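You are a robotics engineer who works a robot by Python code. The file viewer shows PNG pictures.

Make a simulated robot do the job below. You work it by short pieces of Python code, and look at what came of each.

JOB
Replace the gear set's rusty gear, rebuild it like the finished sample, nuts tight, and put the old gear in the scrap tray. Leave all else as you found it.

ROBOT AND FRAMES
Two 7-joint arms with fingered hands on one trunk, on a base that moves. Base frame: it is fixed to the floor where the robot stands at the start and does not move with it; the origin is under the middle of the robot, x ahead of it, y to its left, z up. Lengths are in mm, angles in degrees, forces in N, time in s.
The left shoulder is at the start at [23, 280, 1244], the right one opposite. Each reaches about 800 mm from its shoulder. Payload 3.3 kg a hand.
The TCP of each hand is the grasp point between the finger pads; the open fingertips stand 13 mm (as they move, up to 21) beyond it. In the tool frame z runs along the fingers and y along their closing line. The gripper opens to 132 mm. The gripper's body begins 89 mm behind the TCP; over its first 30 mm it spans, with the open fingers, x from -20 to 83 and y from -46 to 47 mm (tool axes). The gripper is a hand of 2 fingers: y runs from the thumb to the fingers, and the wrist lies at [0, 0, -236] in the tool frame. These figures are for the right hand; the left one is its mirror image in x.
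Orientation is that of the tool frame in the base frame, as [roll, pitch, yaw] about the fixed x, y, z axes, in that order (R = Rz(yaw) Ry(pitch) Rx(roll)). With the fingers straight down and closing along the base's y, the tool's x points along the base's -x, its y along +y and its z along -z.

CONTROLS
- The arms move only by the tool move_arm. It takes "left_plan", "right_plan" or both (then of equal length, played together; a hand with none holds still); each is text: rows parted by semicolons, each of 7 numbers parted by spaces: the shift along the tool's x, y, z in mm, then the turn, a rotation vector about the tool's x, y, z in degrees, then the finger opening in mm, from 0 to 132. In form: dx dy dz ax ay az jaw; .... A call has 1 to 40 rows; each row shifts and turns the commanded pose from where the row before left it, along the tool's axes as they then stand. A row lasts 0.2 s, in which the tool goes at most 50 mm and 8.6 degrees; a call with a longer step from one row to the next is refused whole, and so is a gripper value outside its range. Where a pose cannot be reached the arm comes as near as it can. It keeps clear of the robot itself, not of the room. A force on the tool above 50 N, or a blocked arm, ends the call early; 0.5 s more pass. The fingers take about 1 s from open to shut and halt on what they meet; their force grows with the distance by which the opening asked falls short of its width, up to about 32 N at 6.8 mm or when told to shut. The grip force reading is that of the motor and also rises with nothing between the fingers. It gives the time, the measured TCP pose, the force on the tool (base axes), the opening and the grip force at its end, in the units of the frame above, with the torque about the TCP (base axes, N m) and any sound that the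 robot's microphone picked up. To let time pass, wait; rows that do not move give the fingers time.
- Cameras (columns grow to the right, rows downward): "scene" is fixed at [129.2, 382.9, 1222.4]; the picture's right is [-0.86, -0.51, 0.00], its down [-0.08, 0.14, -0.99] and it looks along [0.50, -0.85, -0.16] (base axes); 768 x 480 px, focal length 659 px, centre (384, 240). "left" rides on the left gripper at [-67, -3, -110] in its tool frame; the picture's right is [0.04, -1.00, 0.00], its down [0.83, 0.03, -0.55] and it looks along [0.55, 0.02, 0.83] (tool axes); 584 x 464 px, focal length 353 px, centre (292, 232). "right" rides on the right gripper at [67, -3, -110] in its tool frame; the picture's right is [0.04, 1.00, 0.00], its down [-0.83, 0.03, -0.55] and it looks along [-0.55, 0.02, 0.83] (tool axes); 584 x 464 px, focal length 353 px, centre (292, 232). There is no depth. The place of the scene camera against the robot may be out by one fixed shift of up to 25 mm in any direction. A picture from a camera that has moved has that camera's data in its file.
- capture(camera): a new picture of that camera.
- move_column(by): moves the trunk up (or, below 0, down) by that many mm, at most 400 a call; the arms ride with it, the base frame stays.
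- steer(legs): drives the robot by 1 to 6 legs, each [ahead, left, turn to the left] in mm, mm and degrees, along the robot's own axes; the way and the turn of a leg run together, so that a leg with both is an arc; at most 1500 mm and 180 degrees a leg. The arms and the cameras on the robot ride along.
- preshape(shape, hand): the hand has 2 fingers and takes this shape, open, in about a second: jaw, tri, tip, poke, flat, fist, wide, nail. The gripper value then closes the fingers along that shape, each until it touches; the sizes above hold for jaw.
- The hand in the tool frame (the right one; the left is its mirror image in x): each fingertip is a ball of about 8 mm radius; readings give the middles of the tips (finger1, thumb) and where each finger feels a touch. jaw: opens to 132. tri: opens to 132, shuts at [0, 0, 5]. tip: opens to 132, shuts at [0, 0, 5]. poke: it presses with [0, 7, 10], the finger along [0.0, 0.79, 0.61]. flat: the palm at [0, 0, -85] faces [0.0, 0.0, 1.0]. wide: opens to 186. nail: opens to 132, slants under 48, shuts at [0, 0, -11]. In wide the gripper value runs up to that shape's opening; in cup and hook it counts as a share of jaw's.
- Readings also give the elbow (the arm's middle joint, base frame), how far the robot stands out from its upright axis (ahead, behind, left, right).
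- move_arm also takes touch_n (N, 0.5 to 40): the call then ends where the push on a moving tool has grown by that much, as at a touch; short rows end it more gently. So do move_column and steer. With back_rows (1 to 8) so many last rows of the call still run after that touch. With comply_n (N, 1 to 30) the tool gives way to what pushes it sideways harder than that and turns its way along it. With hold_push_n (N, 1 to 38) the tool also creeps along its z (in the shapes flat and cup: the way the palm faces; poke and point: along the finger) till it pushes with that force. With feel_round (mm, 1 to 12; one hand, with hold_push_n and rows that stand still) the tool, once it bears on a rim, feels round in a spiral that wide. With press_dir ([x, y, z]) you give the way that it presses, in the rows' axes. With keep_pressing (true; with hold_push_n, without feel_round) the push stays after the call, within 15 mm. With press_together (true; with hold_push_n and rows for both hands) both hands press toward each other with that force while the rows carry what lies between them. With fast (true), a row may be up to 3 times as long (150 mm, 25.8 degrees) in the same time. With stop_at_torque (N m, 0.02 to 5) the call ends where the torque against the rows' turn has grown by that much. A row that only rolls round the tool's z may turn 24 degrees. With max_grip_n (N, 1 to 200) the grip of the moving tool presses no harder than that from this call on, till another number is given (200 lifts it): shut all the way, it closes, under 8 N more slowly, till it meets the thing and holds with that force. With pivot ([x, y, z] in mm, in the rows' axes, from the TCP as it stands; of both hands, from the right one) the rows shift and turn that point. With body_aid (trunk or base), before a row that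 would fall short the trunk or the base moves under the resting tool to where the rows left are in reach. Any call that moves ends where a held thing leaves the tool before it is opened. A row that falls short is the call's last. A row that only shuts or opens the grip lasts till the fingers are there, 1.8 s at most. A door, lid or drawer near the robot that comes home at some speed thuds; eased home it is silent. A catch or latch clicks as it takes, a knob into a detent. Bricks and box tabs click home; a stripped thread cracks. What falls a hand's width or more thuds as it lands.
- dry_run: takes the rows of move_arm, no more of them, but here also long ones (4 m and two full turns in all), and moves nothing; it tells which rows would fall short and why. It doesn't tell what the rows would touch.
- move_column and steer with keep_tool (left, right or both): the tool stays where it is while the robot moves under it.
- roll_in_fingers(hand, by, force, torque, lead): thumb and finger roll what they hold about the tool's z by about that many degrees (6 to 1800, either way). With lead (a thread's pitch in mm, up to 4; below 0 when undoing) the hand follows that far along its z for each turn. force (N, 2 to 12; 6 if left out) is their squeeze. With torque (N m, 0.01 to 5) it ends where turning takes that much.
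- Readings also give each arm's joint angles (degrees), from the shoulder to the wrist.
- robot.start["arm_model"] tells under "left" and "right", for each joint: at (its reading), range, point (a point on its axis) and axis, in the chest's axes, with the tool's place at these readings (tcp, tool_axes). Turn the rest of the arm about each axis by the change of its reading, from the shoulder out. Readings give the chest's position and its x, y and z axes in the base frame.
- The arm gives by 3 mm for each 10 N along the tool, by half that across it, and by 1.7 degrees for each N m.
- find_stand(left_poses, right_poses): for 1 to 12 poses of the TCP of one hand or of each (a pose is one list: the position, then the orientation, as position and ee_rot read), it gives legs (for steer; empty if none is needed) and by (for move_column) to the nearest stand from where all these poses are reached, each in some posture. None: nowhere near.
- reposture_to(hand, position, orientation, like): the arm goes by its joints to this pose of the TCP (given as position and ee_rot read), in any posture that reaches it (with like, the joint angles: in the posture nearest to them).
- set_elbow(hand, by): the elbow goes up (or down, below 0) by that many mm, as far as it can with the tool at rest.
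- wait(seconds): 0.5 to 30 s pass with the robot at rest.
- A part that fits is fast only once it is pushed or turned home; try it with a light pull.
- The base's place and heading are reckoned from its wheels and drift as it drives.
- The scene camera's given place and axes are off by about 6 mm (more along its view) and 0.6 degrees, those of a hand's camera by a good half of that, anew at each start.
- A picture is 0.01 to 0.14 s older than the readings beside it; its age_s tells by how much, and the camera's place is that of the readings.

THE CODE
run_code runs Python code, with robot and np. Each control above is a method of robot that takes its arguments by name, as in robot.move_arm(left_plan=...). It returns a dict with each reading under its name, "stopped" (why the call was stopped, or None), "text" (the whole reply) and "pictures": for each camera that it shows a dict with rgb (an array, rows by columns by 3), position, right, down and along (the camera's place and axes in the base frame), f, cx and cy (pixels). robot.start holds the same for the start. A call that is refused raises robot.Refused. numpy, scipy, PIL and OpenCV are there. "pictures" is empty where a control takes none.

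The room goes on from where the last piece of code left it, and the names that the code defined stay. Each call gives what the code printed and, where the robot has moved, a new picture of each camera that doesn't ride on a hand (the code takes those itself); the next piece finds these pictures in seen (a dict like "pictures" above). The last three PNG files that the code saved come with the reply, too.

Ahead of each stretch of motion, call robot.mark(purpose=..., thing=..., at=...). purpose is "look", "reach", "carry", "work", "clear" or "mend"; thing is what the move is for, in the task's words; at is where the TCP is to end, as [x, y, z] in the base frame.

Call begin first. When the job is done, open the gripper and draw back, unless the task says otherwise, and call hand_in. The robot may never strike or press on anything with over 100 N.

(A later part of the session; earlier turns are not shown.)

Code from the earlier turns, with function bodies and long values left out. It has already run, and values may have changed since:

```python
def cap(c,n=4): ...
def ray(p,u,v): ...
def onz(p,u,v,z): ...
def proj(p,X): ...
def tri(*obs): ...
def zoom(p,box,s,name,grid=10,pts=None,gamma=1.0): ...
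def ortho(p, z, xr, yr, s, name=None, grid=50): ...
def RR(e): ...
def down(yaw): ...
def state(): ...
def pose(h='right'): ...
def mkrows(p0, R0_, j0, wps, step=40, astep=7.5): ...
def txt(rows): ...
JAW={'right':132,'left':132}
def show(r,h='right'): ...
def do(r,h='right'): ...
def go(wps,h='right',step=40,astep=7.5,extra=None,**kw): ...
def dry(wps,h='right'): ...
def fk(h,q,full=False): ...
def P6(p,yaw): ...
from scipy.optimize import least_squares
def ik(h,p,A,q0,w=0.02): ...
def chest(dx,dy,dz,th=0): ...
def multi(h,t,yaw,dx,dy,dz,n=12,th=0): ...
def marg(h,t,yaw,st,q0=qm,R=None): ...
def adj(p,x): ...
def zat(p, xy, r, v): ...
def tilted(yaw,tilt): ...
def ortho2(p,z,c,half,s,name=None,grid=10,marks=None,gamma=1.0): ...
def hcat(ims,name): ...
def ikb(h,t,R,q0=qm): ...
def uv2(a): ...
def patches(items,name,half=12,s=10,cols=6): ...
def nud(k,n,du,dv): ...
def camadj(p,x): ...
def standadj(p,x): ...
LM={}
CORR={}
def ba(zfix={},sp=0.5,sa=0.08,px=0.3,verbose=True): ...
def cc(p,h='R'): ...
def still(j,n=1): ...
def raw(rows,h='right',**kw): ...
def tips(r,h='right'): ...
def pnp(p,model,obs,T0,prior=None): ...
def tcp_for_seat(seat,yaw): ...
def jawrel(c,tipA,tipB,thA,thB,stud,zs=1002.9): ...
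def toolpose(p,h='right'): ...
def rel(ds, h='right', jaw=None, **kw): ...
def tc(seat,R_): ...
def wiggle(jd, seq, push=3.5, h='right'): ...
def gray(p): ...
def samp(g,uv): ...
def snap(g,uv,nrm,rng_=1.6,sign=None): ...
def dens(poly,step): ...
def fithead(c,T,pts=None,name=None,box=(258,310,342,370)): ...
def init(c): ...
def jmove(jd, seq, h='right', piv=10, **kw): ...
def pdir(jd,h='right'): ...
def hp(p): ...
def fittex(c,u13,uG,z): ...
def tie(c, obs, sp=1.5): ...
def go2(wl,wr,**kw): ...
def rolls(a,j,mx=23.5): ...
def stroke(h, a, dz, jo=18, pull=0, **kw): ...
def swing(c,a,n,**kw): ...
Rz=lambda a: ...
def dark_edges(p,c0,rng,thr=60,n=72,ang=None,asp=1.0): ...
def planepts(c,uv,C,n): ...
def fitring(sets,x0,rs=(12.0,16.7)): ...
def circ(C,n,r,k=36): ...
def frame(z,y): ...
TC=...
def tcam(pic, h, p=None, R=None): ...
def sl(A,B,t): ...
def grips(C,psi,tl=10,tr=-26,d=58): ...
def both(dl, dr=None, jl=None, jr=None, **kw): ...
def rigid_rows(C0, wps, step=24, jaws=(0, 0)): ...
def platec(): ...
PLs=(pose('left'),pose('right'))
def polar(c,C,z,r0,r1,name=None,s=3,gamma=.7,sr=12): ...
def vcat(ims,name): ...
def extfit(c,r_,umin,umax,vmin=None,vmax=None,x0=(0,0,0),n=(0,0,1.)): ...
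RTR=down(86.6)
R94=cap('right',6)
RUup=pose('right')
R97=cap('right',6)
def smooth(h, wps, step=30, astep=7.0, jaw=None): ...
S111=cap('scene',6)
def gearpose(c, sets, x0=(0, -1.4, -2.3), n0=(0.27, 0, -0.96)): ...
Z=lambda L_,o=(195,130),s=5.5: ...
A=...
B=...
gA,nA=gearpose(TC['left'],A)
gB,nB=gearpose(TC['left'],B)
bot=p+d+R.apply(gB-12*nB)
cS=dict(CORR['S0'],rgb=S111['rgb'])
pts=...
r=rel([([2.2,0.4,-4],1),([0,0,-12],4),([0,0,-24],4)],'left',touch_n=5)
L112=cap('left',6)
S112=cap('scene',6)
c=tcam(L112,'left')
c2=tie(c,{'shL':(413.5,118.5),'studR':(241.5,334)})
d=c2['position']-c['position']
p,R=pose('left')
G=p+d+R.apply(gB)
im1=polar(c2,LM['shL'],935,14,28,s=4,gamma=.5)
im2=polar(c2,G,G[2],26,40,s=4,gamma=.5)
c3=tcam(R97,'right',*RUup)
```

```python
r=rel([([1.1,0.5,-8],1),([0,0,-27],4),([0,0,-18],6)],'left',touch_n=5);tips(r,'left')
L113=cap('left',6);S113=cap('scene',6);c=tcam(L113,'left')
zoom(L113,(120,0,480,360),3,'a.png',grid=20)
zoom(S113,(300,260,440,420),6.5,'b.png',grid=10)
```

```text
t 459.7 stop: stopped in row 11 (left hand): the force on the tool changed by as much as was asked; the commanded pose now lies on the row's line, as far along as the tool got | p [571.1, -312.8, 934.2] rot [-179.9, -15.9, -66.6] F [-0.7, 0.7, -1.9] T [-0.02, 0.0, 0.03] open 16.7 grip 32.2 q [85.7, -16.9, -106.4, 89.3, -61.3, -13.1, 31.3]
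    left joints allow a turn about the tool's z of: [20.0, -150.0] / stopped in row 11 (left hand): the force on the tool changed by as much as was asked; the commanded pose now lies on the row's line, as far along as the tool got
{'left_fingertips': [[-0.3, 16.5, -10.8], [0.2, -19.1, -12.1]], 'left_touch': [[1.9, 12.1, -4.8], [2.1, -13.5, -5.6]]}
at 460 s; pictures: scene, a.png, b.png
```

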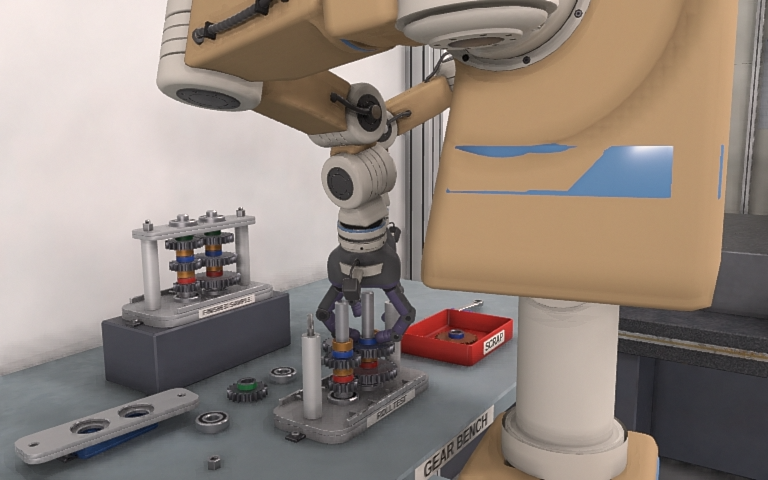

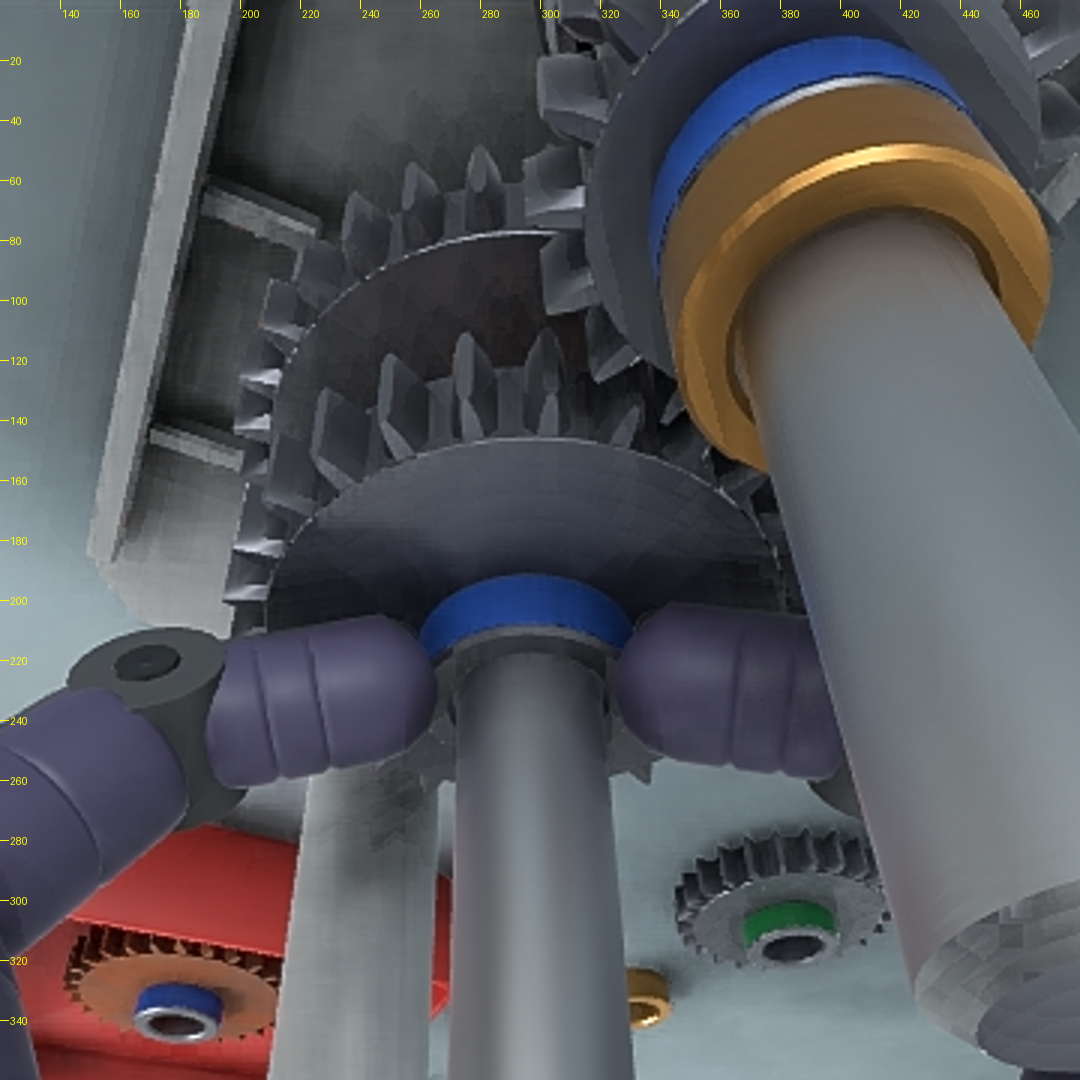

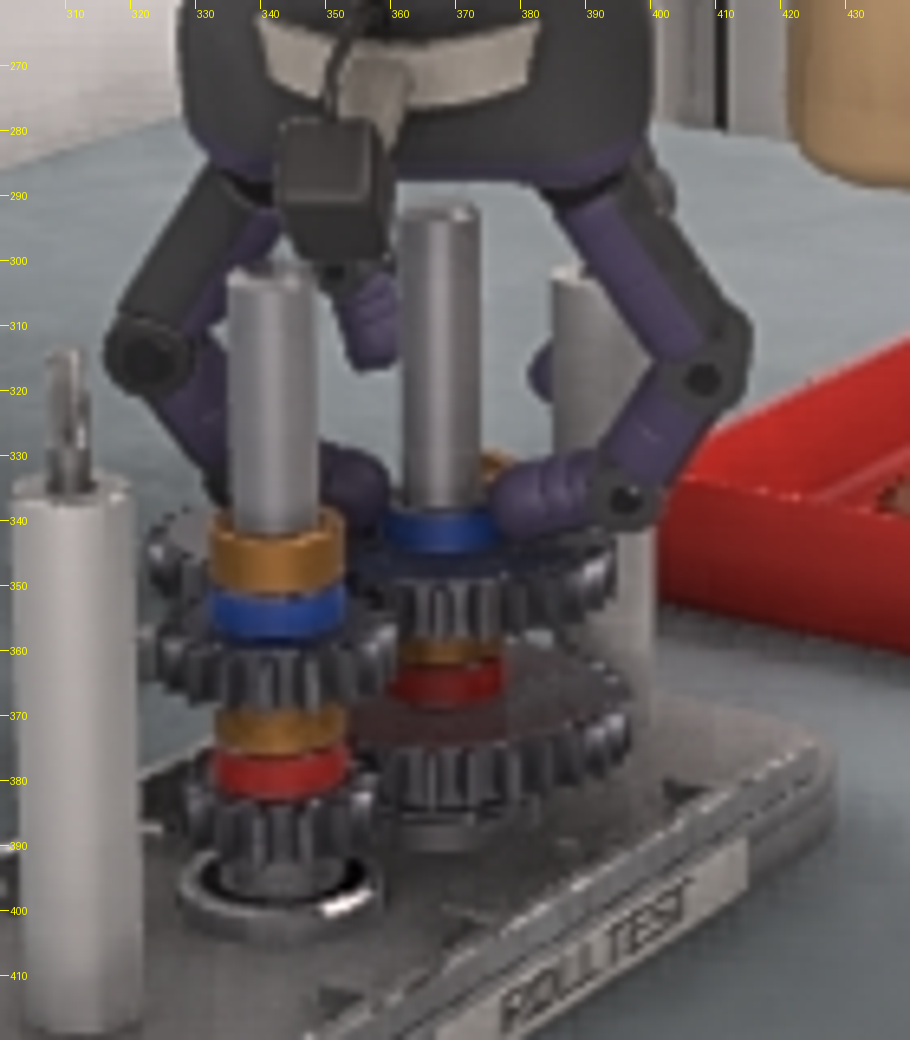

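```python
robot.mark(purpose='clear',thing='new gear',at=[571,-312,1020])
R114=cap('right',6);zoom(R114,(240,110,360,220),7,'c.png',grid=10)
r=raw(still(40,3),'left');tips(r,'left')
S114=cap('scene',6);zoom(S114,(300,280,420,410),7,'b.png',grid=10)
L114=cap('left',4);zoom(L114,(120,0,480,360),3,'a.png',grid=20)
```

```text
t 461.4 stop: None | p [570.4, -312.6, 933.5] rot [-179.9, -15.9, -66.6] F [0.2, 0.1, 1.2] T [0.0, 0.02, -0.01] open 39.5 grip 0.1 q [85.6, -16.9, -106.4, 89.4, -61.3, -13.2, 31.4]
    left joints allow a turn about the tool's z of: [20.0, -150.0]
{'left_fingertips': [[0.1, 27.8, -10.6], [-0.2, -28.6, -10.5]]}
at 461 s; pictures: scene, c.png, b.png, a.png
```

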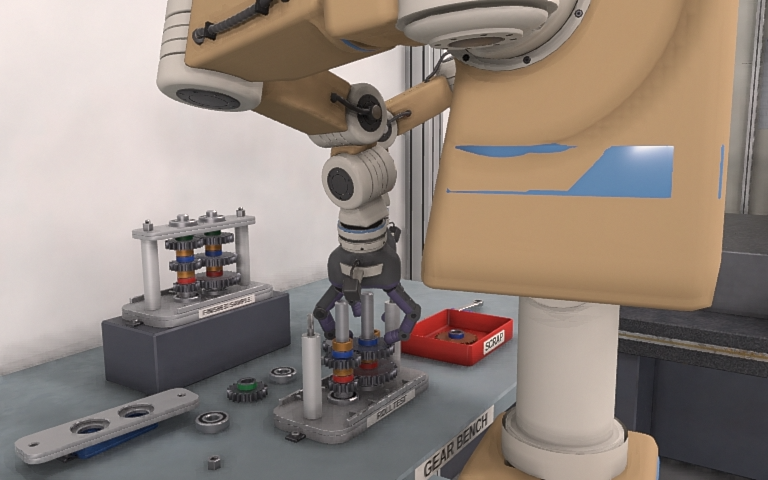

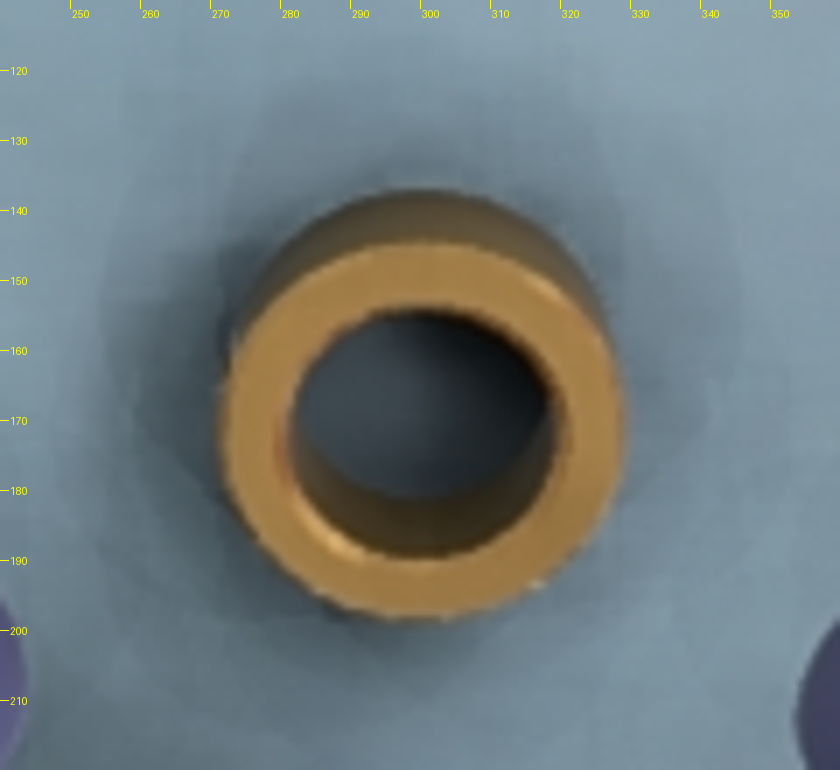

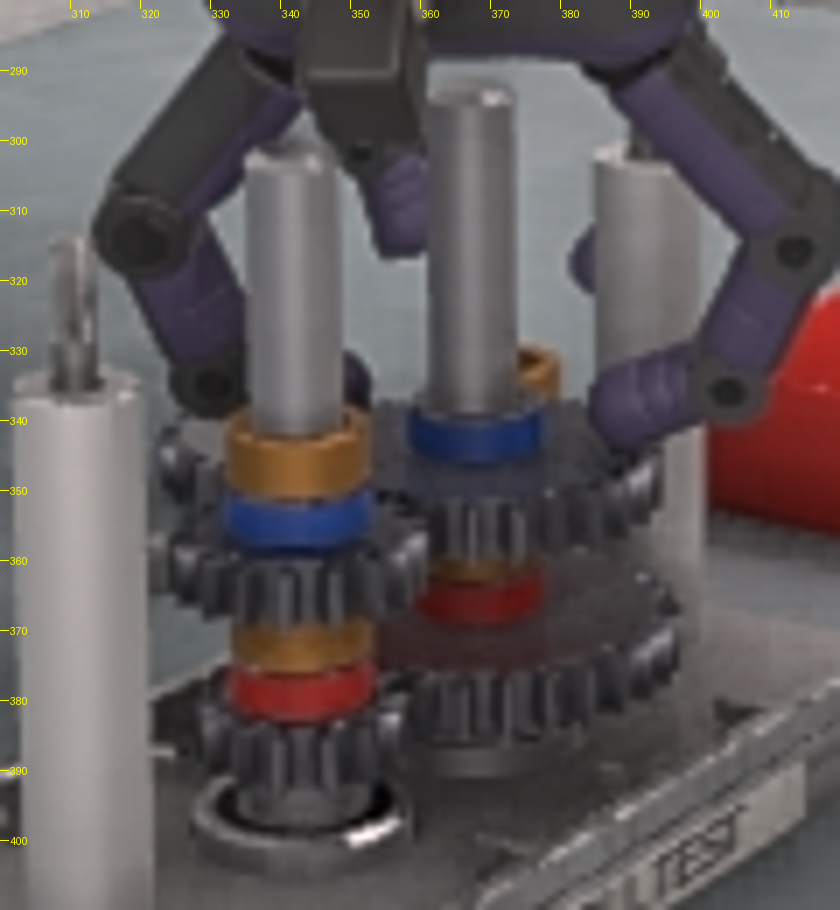

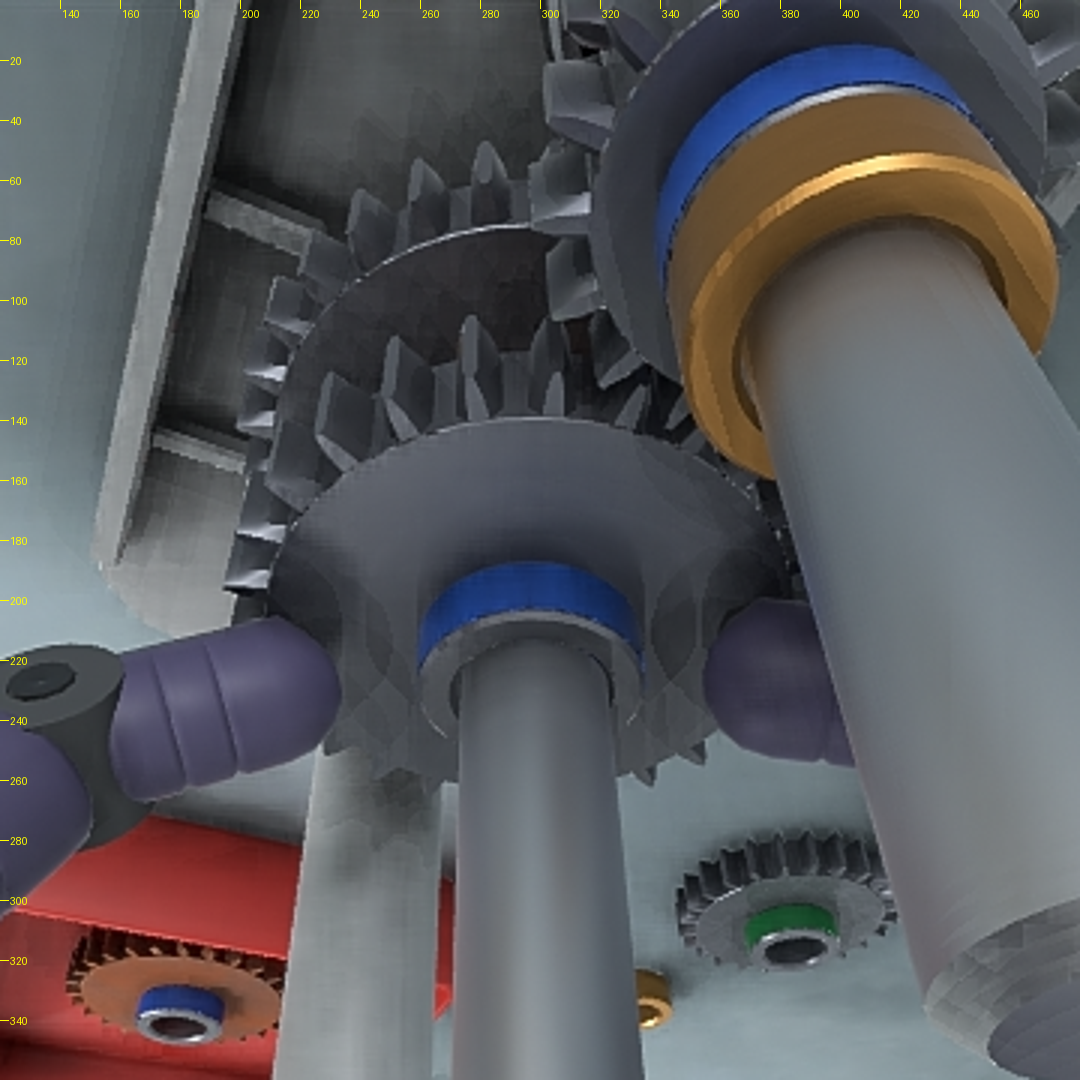

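```python
s_=extfit(TC['right'],13.0,271,329.6,144.3,198.6,(0,0,32))
p,R=pose('left');(ps_l,Rs_l),(ps_r,Rs_r)=PLs
a=smooth('left',[(p+[0,0,45],R,40),(p+[0,1,88],R,40),((600,-262,1038),tilted(108,13),44),((670,-160,1030),tilted(96,9),50),((750,-45,985),tilted(83,4),60),(ps_l+[0,0,42],Rs_l,68)],step=32)
e=s_-np.array([0.6,0,9]);print(e)
b=[list(e/4)+[0,0,0,38]]*4;b=still(42,len(a)-5)+b+still(38,1)
robot.mark(purpose='reach',thing='upper brass spacer of the right shaft',at=[698.5,-530,874])
r=robot.move_arm(left_plan=txt(a),right_plan=txt(b));JAW['left']=68;JAW['right']=38;do(r,'left');show(r,'right')
r=raw([[0,0,2.5,0,0,0,38]]*4,touch_n=2.5)
R115=cap('right',4);zoom(R115,(220,130,380,280),6,'a.png',grid=10)
S115=cap('scene',6);zoom(S115,(280,270,440,420),6,'b.png',grid=10)
```

```text
centre [ 2.68  0.25 33.43] res [-0.  0.  0. -0.]
[ 2.077  0.249 24.435]
t 465.7 stop: None | p [777.5, -4.2, 929.5] rot [179.9, -2.3, -101.9] F [0.2, 0.2, 0.3] T [0.01, 0.02, 0.02] open 67.0 grip 0.0 q [91.0, -1.5, -134.6, 40.3, -56.4, 34.8, -56.0]
    left joints allow a turn about the tool's z of: [130.0, -240.0] / right joints allow a turn about the tool's z of: [210.0, -150.0]
t 465.7 stop: None | p [699.1, -533.0, 881.6] rot [-179.8, 0.0, -93.4] F [0.9, -0.3, 1.1] T [0.02, 0.0, -0.02] open 37.1 grip 0.0 q [86.4, 42.4, -116.2, 94.3, -61.2, -5.4, -29.0]
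    left joints allow a turn about the tool's z of: [130.0, -240.0] / right joints allow a turn about the tool's z of: [210.0, -150.0]
t 467.2 stop: stopped in row 4 (right hand): the force on the tool changed by as much as was asked; the commanded pose now lies on the row's line, as far along as the tool got | p [698.5, -532.7, 874.9] rot [-179.8, 0.0, -93.4] F [-0.3, 0.6, 0.2] T [0.02, 0.01, 0.0] open 37.7 grip 0.0 q [85.4, 42.2, -116.3, 93.5, -60.4, -5.8, -29.6]
    right joints allow a turn about the tool's z of: [210.0, -150.0] / stopped in row 4 (right hand): the force on the tool changed by as much as was asked; the commanded pose now lies on the row's line, as far along as the tool got
at 467 s; pictures: scene, a.png, b.png
```

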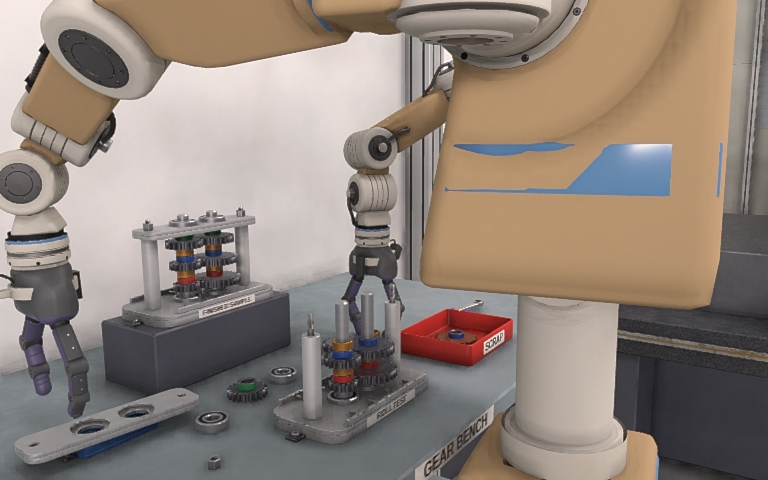

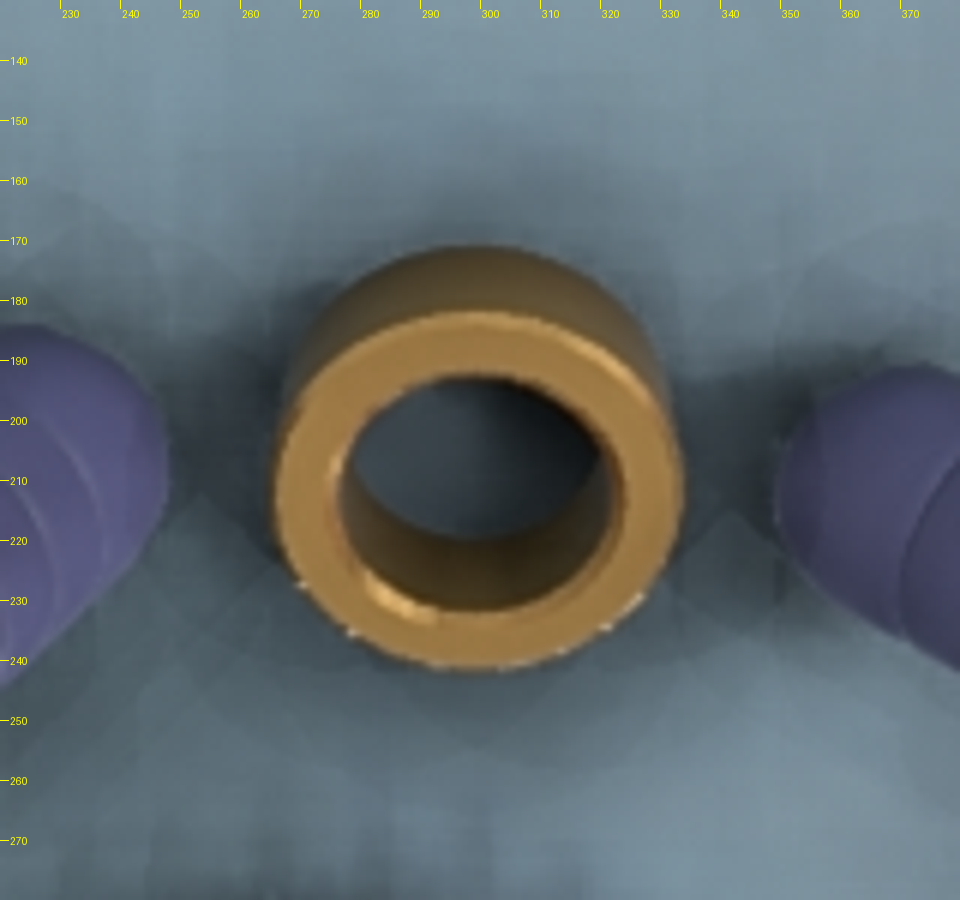

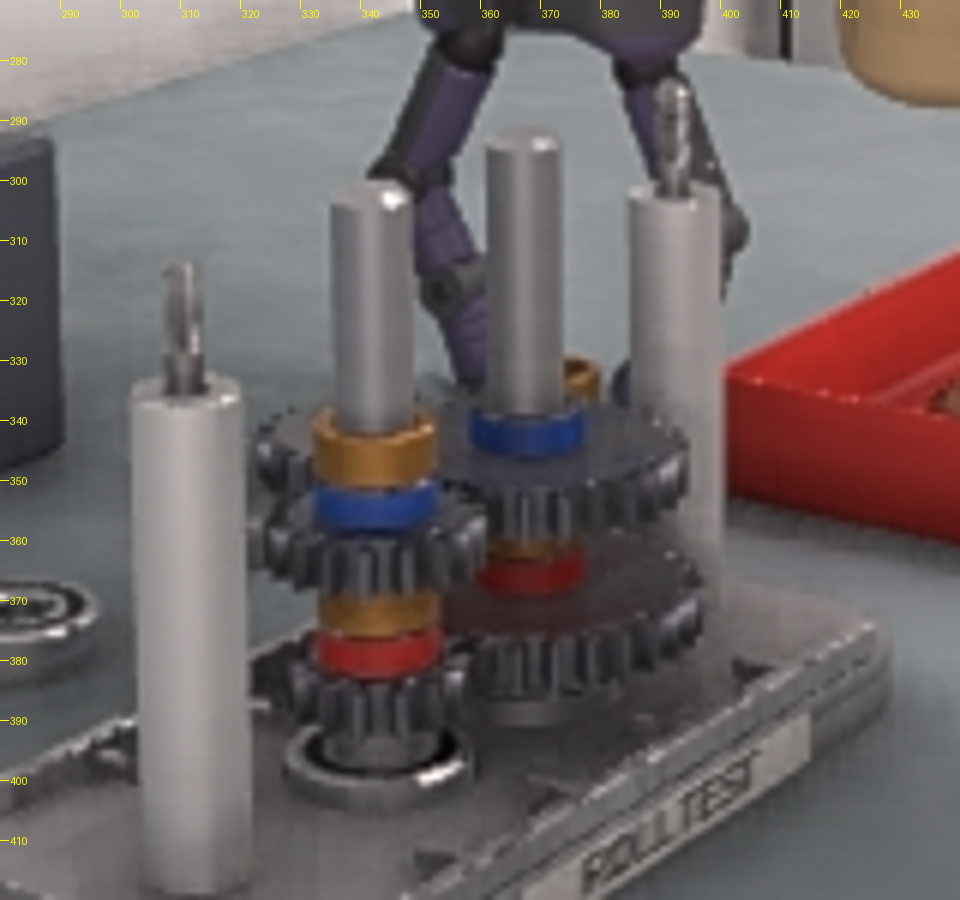

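```python
s_=extfit(TC['right'],13.0,265.3,334.3,181.5,242,(0,0,2))
r=raw(still(0,3),max_grip_n=8,hold_push_n=3);tips(r)
R116=cap('right',4);zoom(R116,(220,130,380,280),6,'a.png',grid=10)
robot.mark(purpose='carry',thing='upper brass spacer of the right shaft',at=[572,-312,957])
if 17<r['right_opening']<28:
    r=rel([([0,0,14],3),([0,0,0],1)]);tips(r)
R117=cap('right',4);zoom(R117,(220,130,380,280),6,'b.png',grid=10)
```

```text
centre [ 0.15 -0.03  2.35] res [-0.3  0.3  0.3 -0.3]
t 469.7 stop: None | p [698.7, -532.2, 874.5] rot [-179.8, 0.0, -93.4] F [-0.1, 0.3, 2.3] T [0.0, 0.05, -0.02] open 22.5 grip 4.0 q [85.3, 42.1, -116.3, 93.4, -60.3, -5.8, -29.6]
    right joints allow a turn about the tool's z of: [210.0, -150.0]
{'right_fingertips': [[0.2, 19.1, 5.6], [-0.3, -19.4, 5.5]], 'right_touch': [[-0.6, 14.9, 6.9], [-0.9, -13.8, 6.2]]}
t 470.6 stop: None | p [699.5, -532.8, 888.3] rot [-179.7, 0.0, -93.5] F [-1.1, -0.4, -0.8] T [0.01, -0.02, -0.04] open 22.2 grip 3.9 q [87.0, 42.9, -115.6, 95.4, -62.2, -5.4, -28.5]
    right joints allow a turn about the tool's z of: [210.0, -150.0]
{'right_fingertips': [[0.2, 19.1, 5.6], [-0.3, -19.4, 5.5]], 'right_touch': [[-1.2, 13.0, 4.7], [-0.9, -12.5, 5.5]]}
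at 471 s; pictures: scene, a.png, b.png
```

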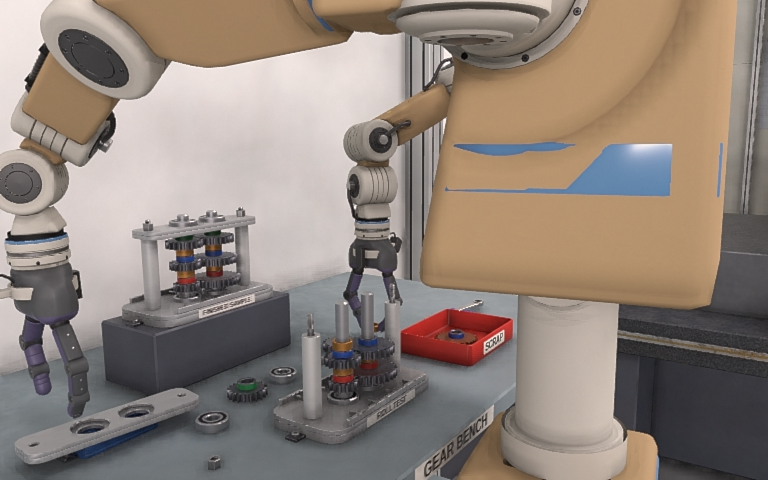

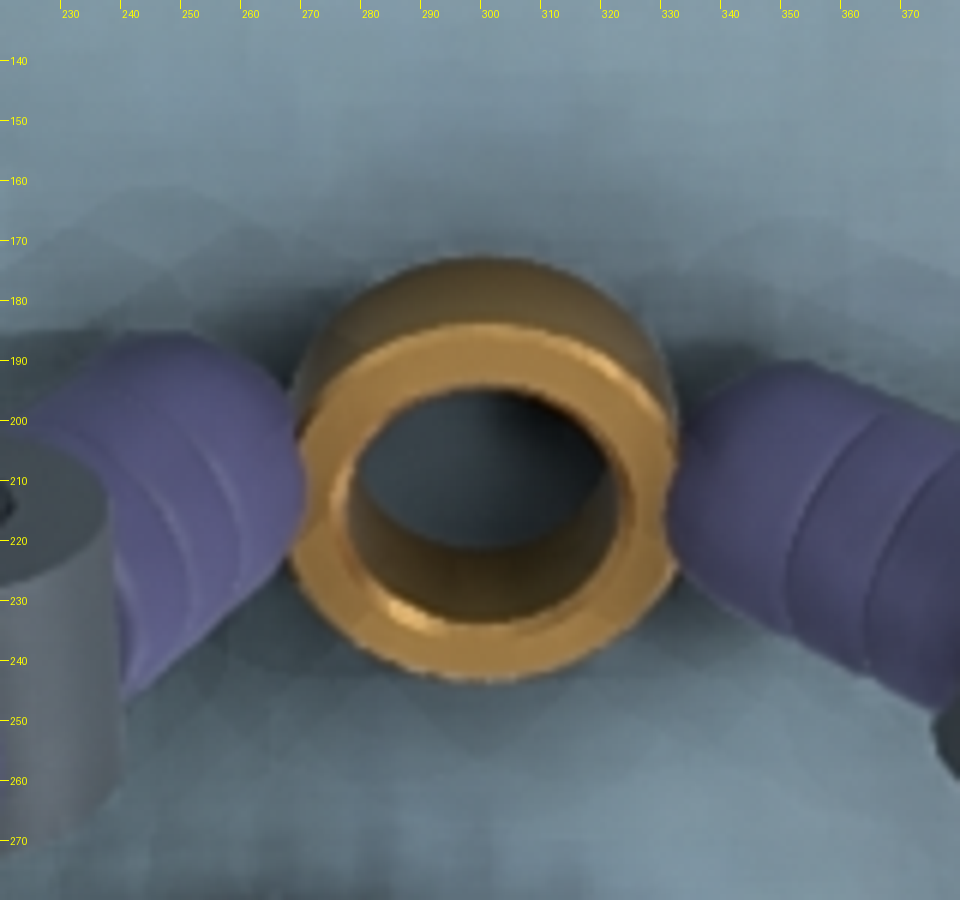

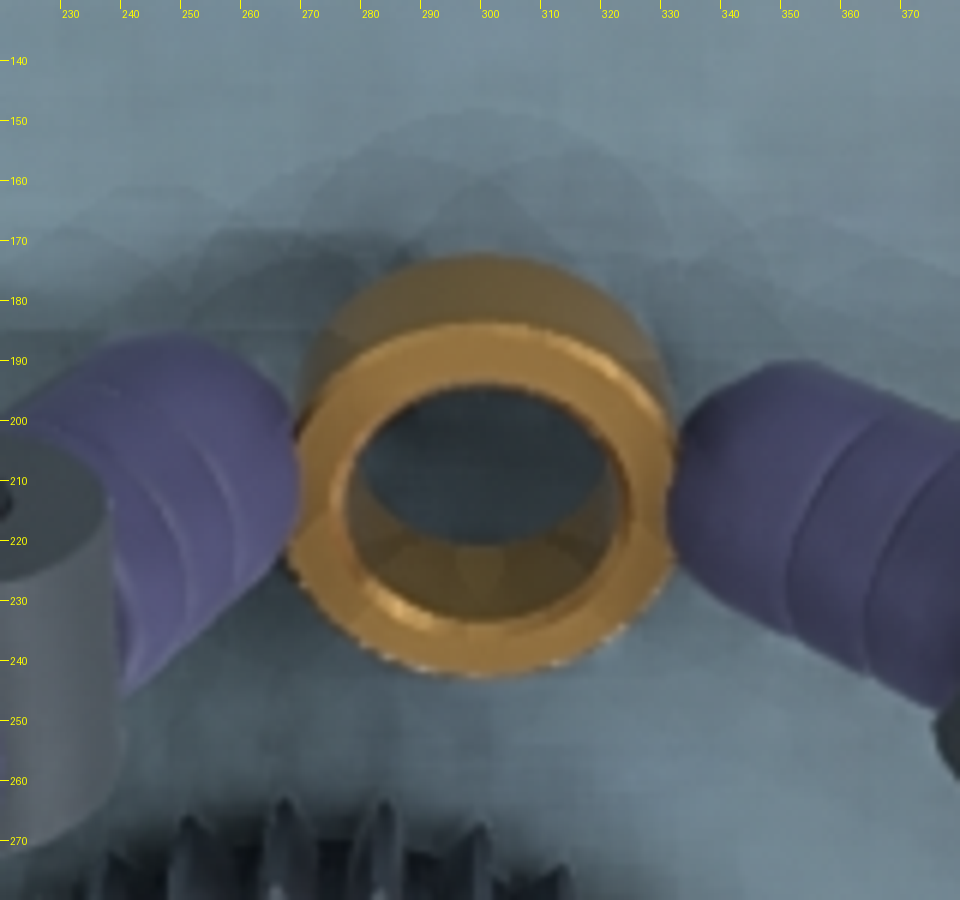

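```python
sT=np.array([-0.4,0.2,2.2]);PSp=np.array([572.1,-311.8,1022.5])-RTR.apply(sT)
rows=smooth('right',[((694,-515,950),RTR),((655,-430,1020),RTR),((590,-328,1033),RTR),(PSp,RTR)],step=26)
r=raw(rows);tips(r)
R118=cap('right',6);S118=cap('scene',6);c=tcam(R118,'right')
zoom(R118,(200,0,400,340),3,'a.png',grid=20,pts=proj(c,[LM[k] for k in('shL','shR','studL','studR')]))
zoom(S118,(335,260,405,320),13,'b.png',grid=10)
```

```text
t 474.6 stop: None | p [569.5, -311.8, 1020.9] rot [179.7, 0.1, -93.4] F [-0.4, 0.2, -0.4] T [-0.02, -0.02, 0.0] open 21.4 grip 4.0 q [107.4, 7.0, -105.3, 122.1, -69.9, 7.4, 33.8]
    right joints allow a turn about the tool's z of: [140.0, -210.0]
{'right_fingertips': [[0.2, 19.1, 5.6], [-0.3, -19.4, 5.5]], 'right_touch': [[-1.3, 14.0, 4.7], [-1.3, -13.2, 5.0]]}
at 475 s; pictures: scene, a.png, b.png
```

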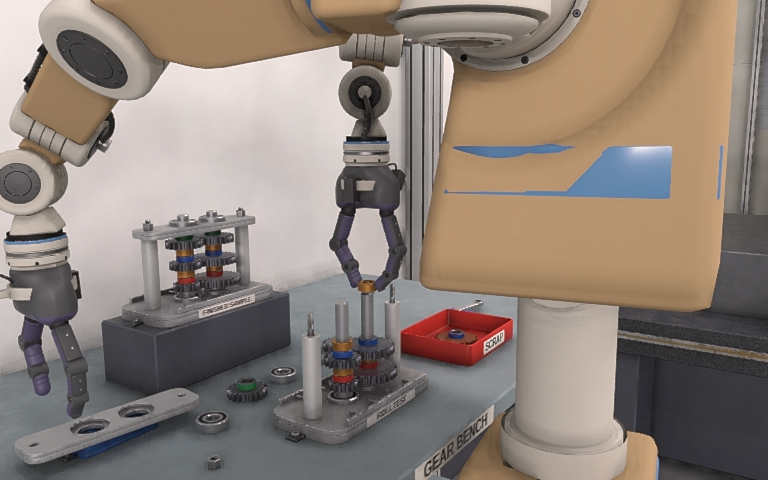

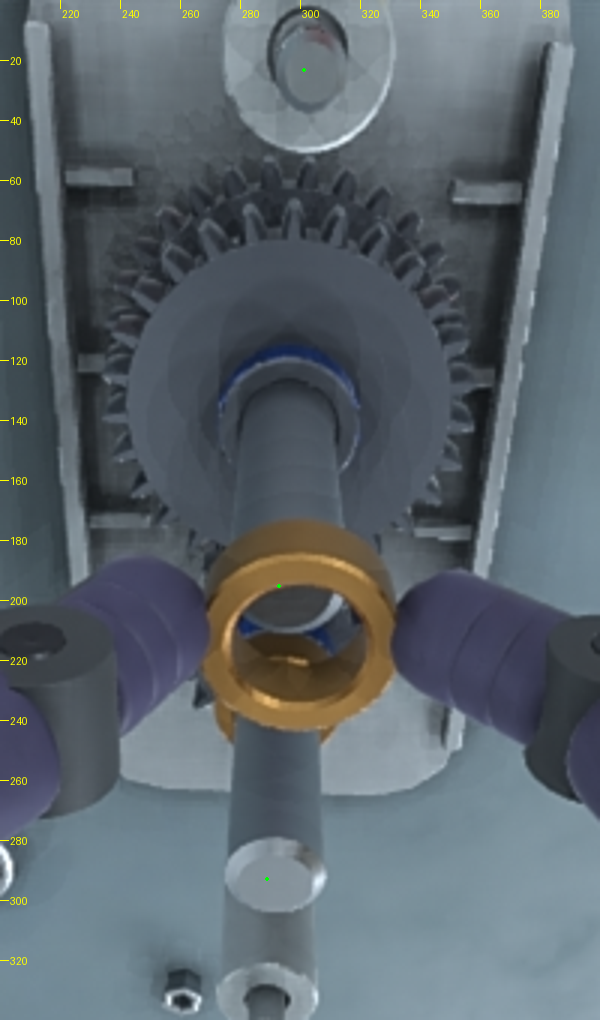

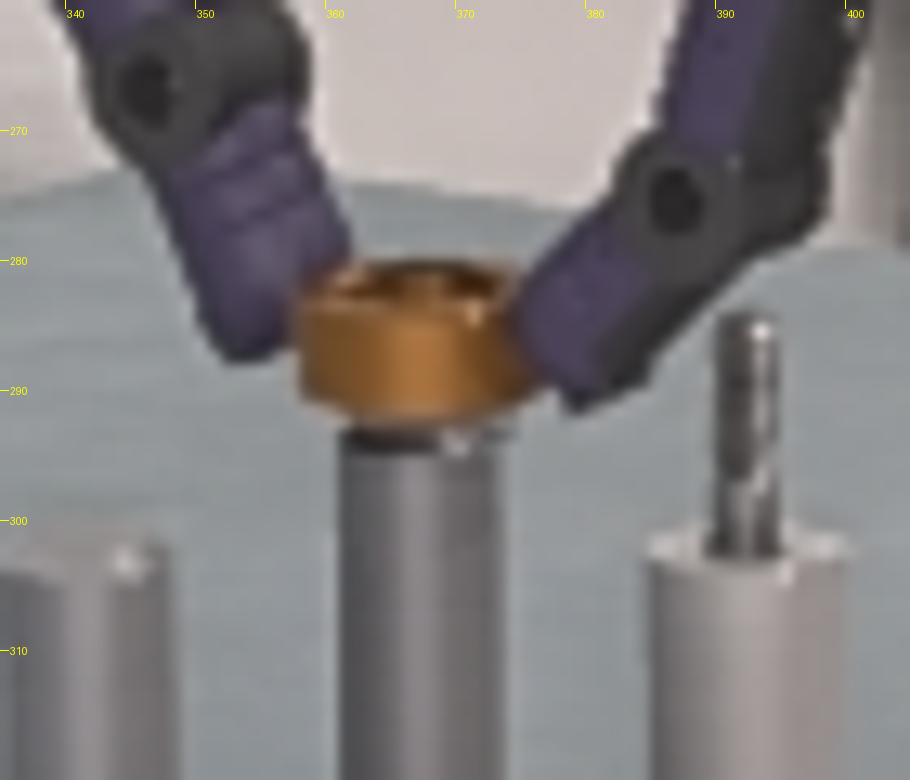

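```python
robot.mark(purpose='work',thing='upper brass spacer of the right shaft',at=[571,-312,957])
r=rel([([1.4,0.2,-1],1),([0,0,-12],3),([0,0,-42],6),([0,0,-11],4)],touch_n=3);tips(r)
R119=cap('right',4);S119=cap('scene',6)
zoom(R119,(200,100,400,340),3.5,'a.png',grid=20)
zoom(S119,(310,280,420,380),8,'b.png',grid=10)
```

```text
t 478.2 stop: None | p [572.1, -311.8, 957.8] rot [179.6, 0.1, -93.4] F [0.6, -0.4, -0.3] T [0.01, -0.01, 0.01] open 21.6 grip 3.6 q [98.1, 4.6, -113.2, 116.5, -66.2, -2.8, 29.4]
    right joints allow a turn about the tool's z of: [140.0, -210.0]
{'right_fingertips': [[0.2, 19.1, 5.6], [-0.3, -19.4, 5.5]], 'right_touch': [[-1.0, 13.3, 4.7], [-1.1, -12.7, 4.6]]}
at 478 s; pictures: scene, a.png, b.png
```

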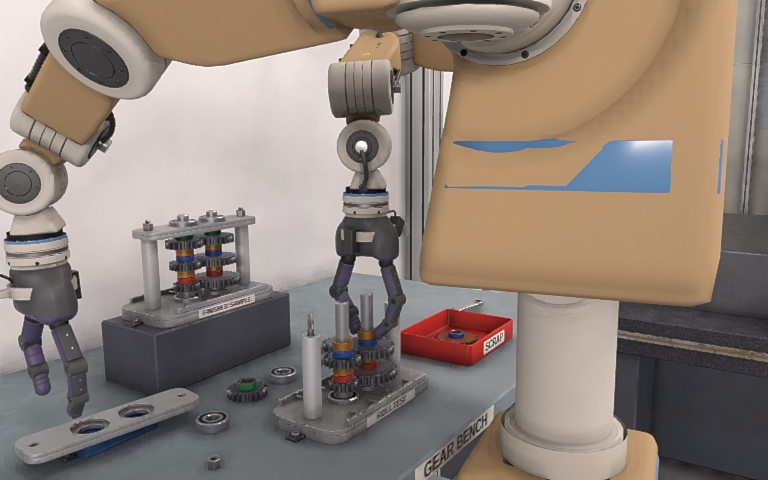

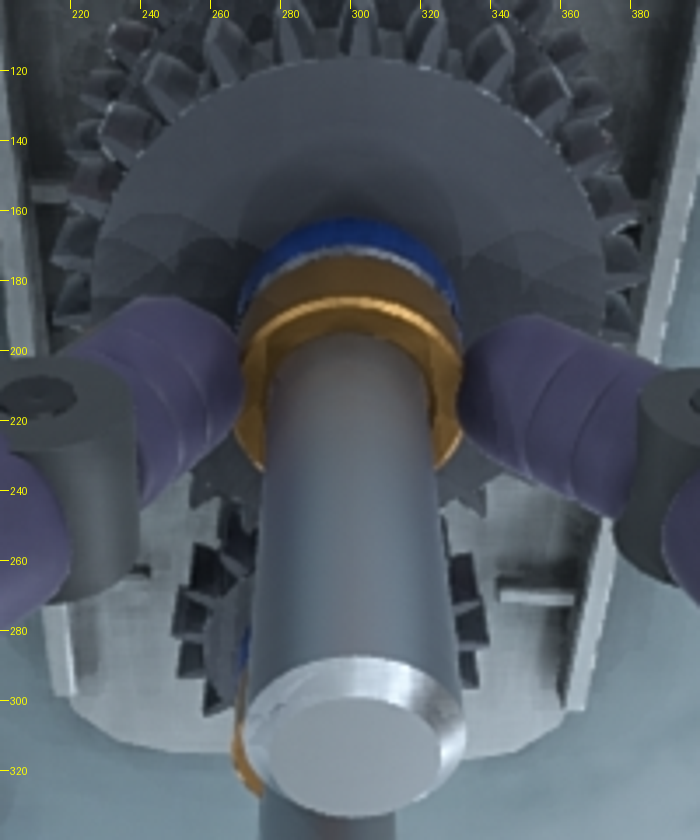

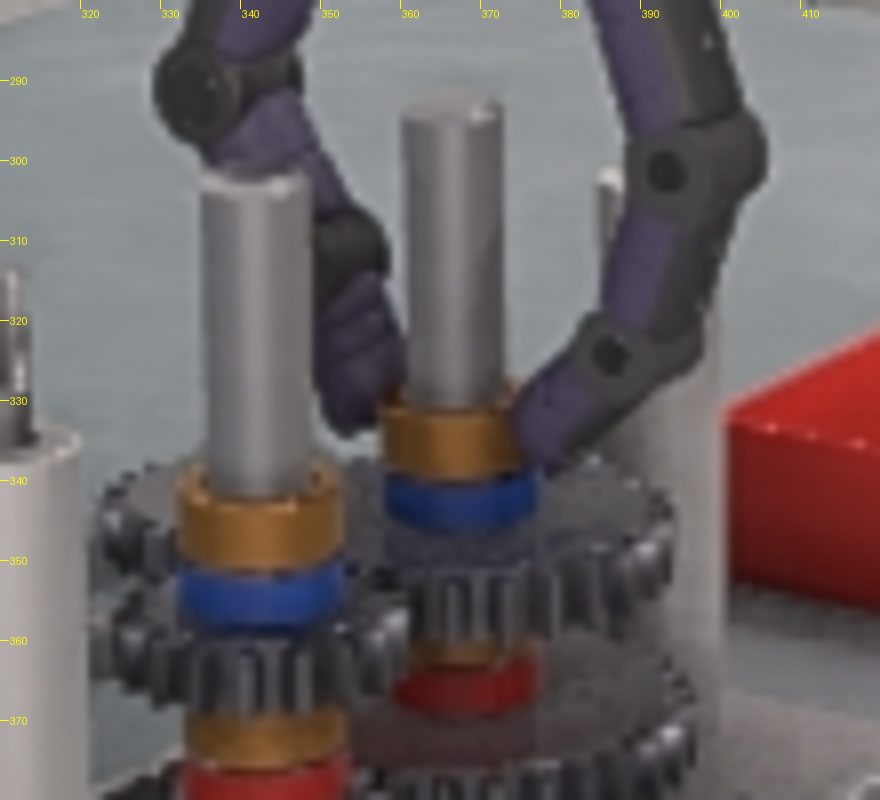

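```python
robot.mark(purpose='clear',thing='upper brass spacer of the right shaft',at=[572,-312,1025])
r=raw(still(44,2))
robot.mark(purpose='reach',thing='top right gear',at=[712.5,-458,869])
p,R=pose('right')
rows=smooth('right',[(p+[0,0,35],RTR,46),(p+[0,-1,68],RTR,48),((610,-350,1035),RTR,60),((685,-432,1000),RTR,80),((712,-457,925),RTR,100)],step=34)
r=raw(rows)
r=robot.preshape(shape='nail',hand='right');do(r);JAW['right']=132
R120=cap('right',6);zoom(R120,(200,60,400,240),5,'a.png',grid=10)
```

```text
t 479.5 stop: None | p [571.9, -311.9, 956.9] rot [179.7, 0.1, -93.4] F [0.4, 0.8, 0.1] T [0.02, 0.01, -0.03] open 43.0 grip 0.1 q [98.1, 4.5, -113.2, 116.5, -66.2, -2.9, 29.5]
    right joints allow a turn about the tool's z of: [140.0, -210.0]
t 483.0 stop: None | p [714.9, -458.0, 926.6] rot [-179.8, -0.1, -93.5] F [0.4, 0.1, 0.2] T [0.02, -0.01, -0.02] open 99.1 grip 0.1 q [97.8, 28.2, -123.8, 95.3, -59.3, 3.5, -14.1]
    right joints allow a turn about the tool's z of: [190.0, -160.0]
t 483.9 stop: None | p [714.7, -458.1, 926.4] rot [-179.9, -0.1, -93.5] F [-0.1, 0.4, -0.3] T [-0.02, 0.0, 0.02] open 132.2 grip 0.0 q [97.8, 28.3, -123.8, 95.3, -59.3, 3.5, -14.2]
at 484 s; pictures: scene, a.png
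```

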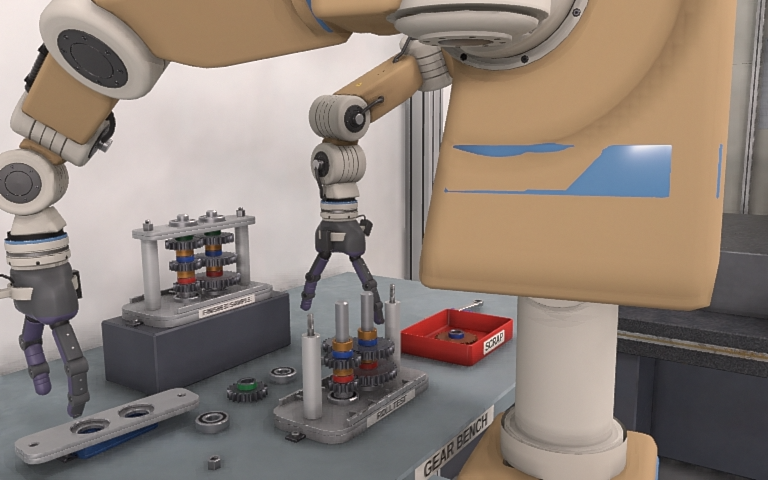

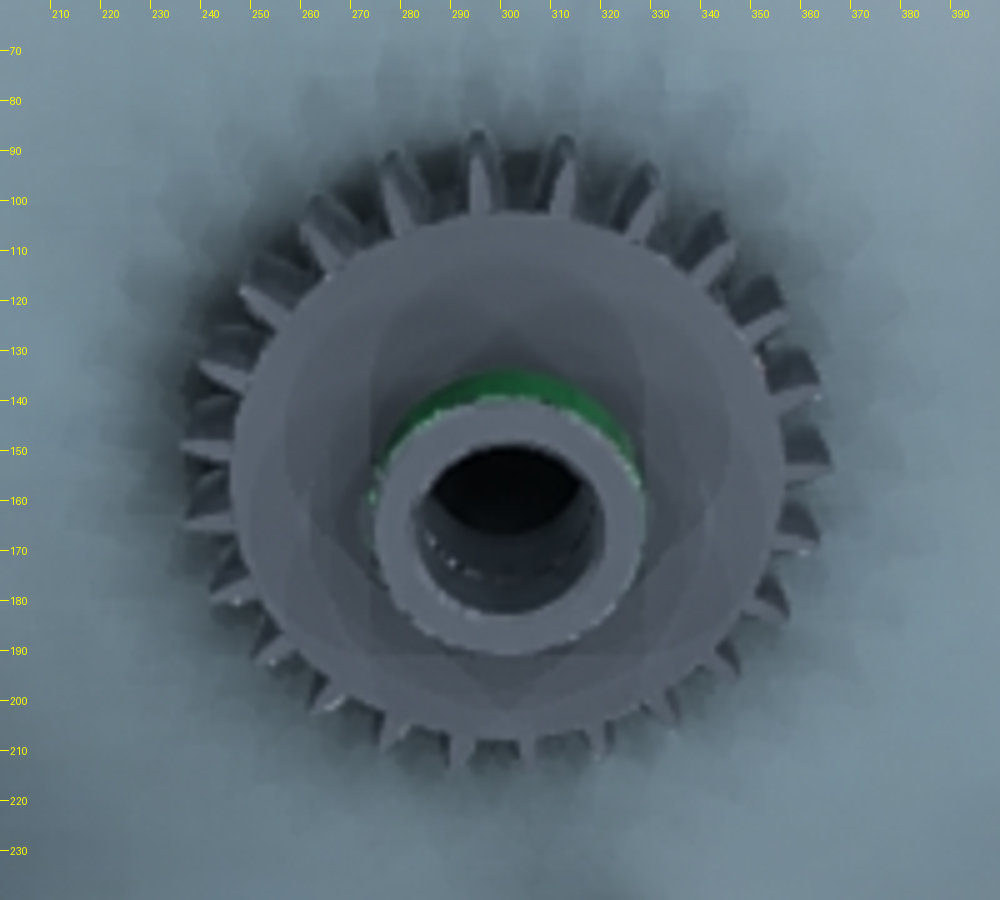

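```python
g=extfit(TC['right'],26.875,246,357,102,207.7,(0,0,54))
e=g-np.array([0,-0.5,4]);print(e)
rows=[[e[0]/5,e[1]/5,(e[2]-14)/5,0,0,0,38]]*5+[[0,0,7,0,0,0,36]]*2+still(36,1)
r=raw(rows);tips(r)
R121=cap('right',6);zoom(R121,(200,110,400,300),5,'a.png',grid=10)
```

```text
centre [ 1.99  0.93 50.53] res [-0.1  0.1  0.1 -0.1]
[ 1.986  1.428 46.531]
t 486.0 stop: None | p [710.9, -458.6, 880.5] rot [-179.9, -0.1, -93.4] F [0.8, -0.3, 0.7] T [0.03, 0.02, -0.01] open 41.5 grip 0.1 q [91.1, 26.7, -125.3, 90.2, -55.1, 0.2, -16.9]
    right joints allow a turn about the tool's z of: [200.0, -160.0]
{'right_fingertips': [[-0.4, 23.7, -11.5], [-0.4, -31.7, -6.6]]}
at 486 s; pictures: scene, a.png
```

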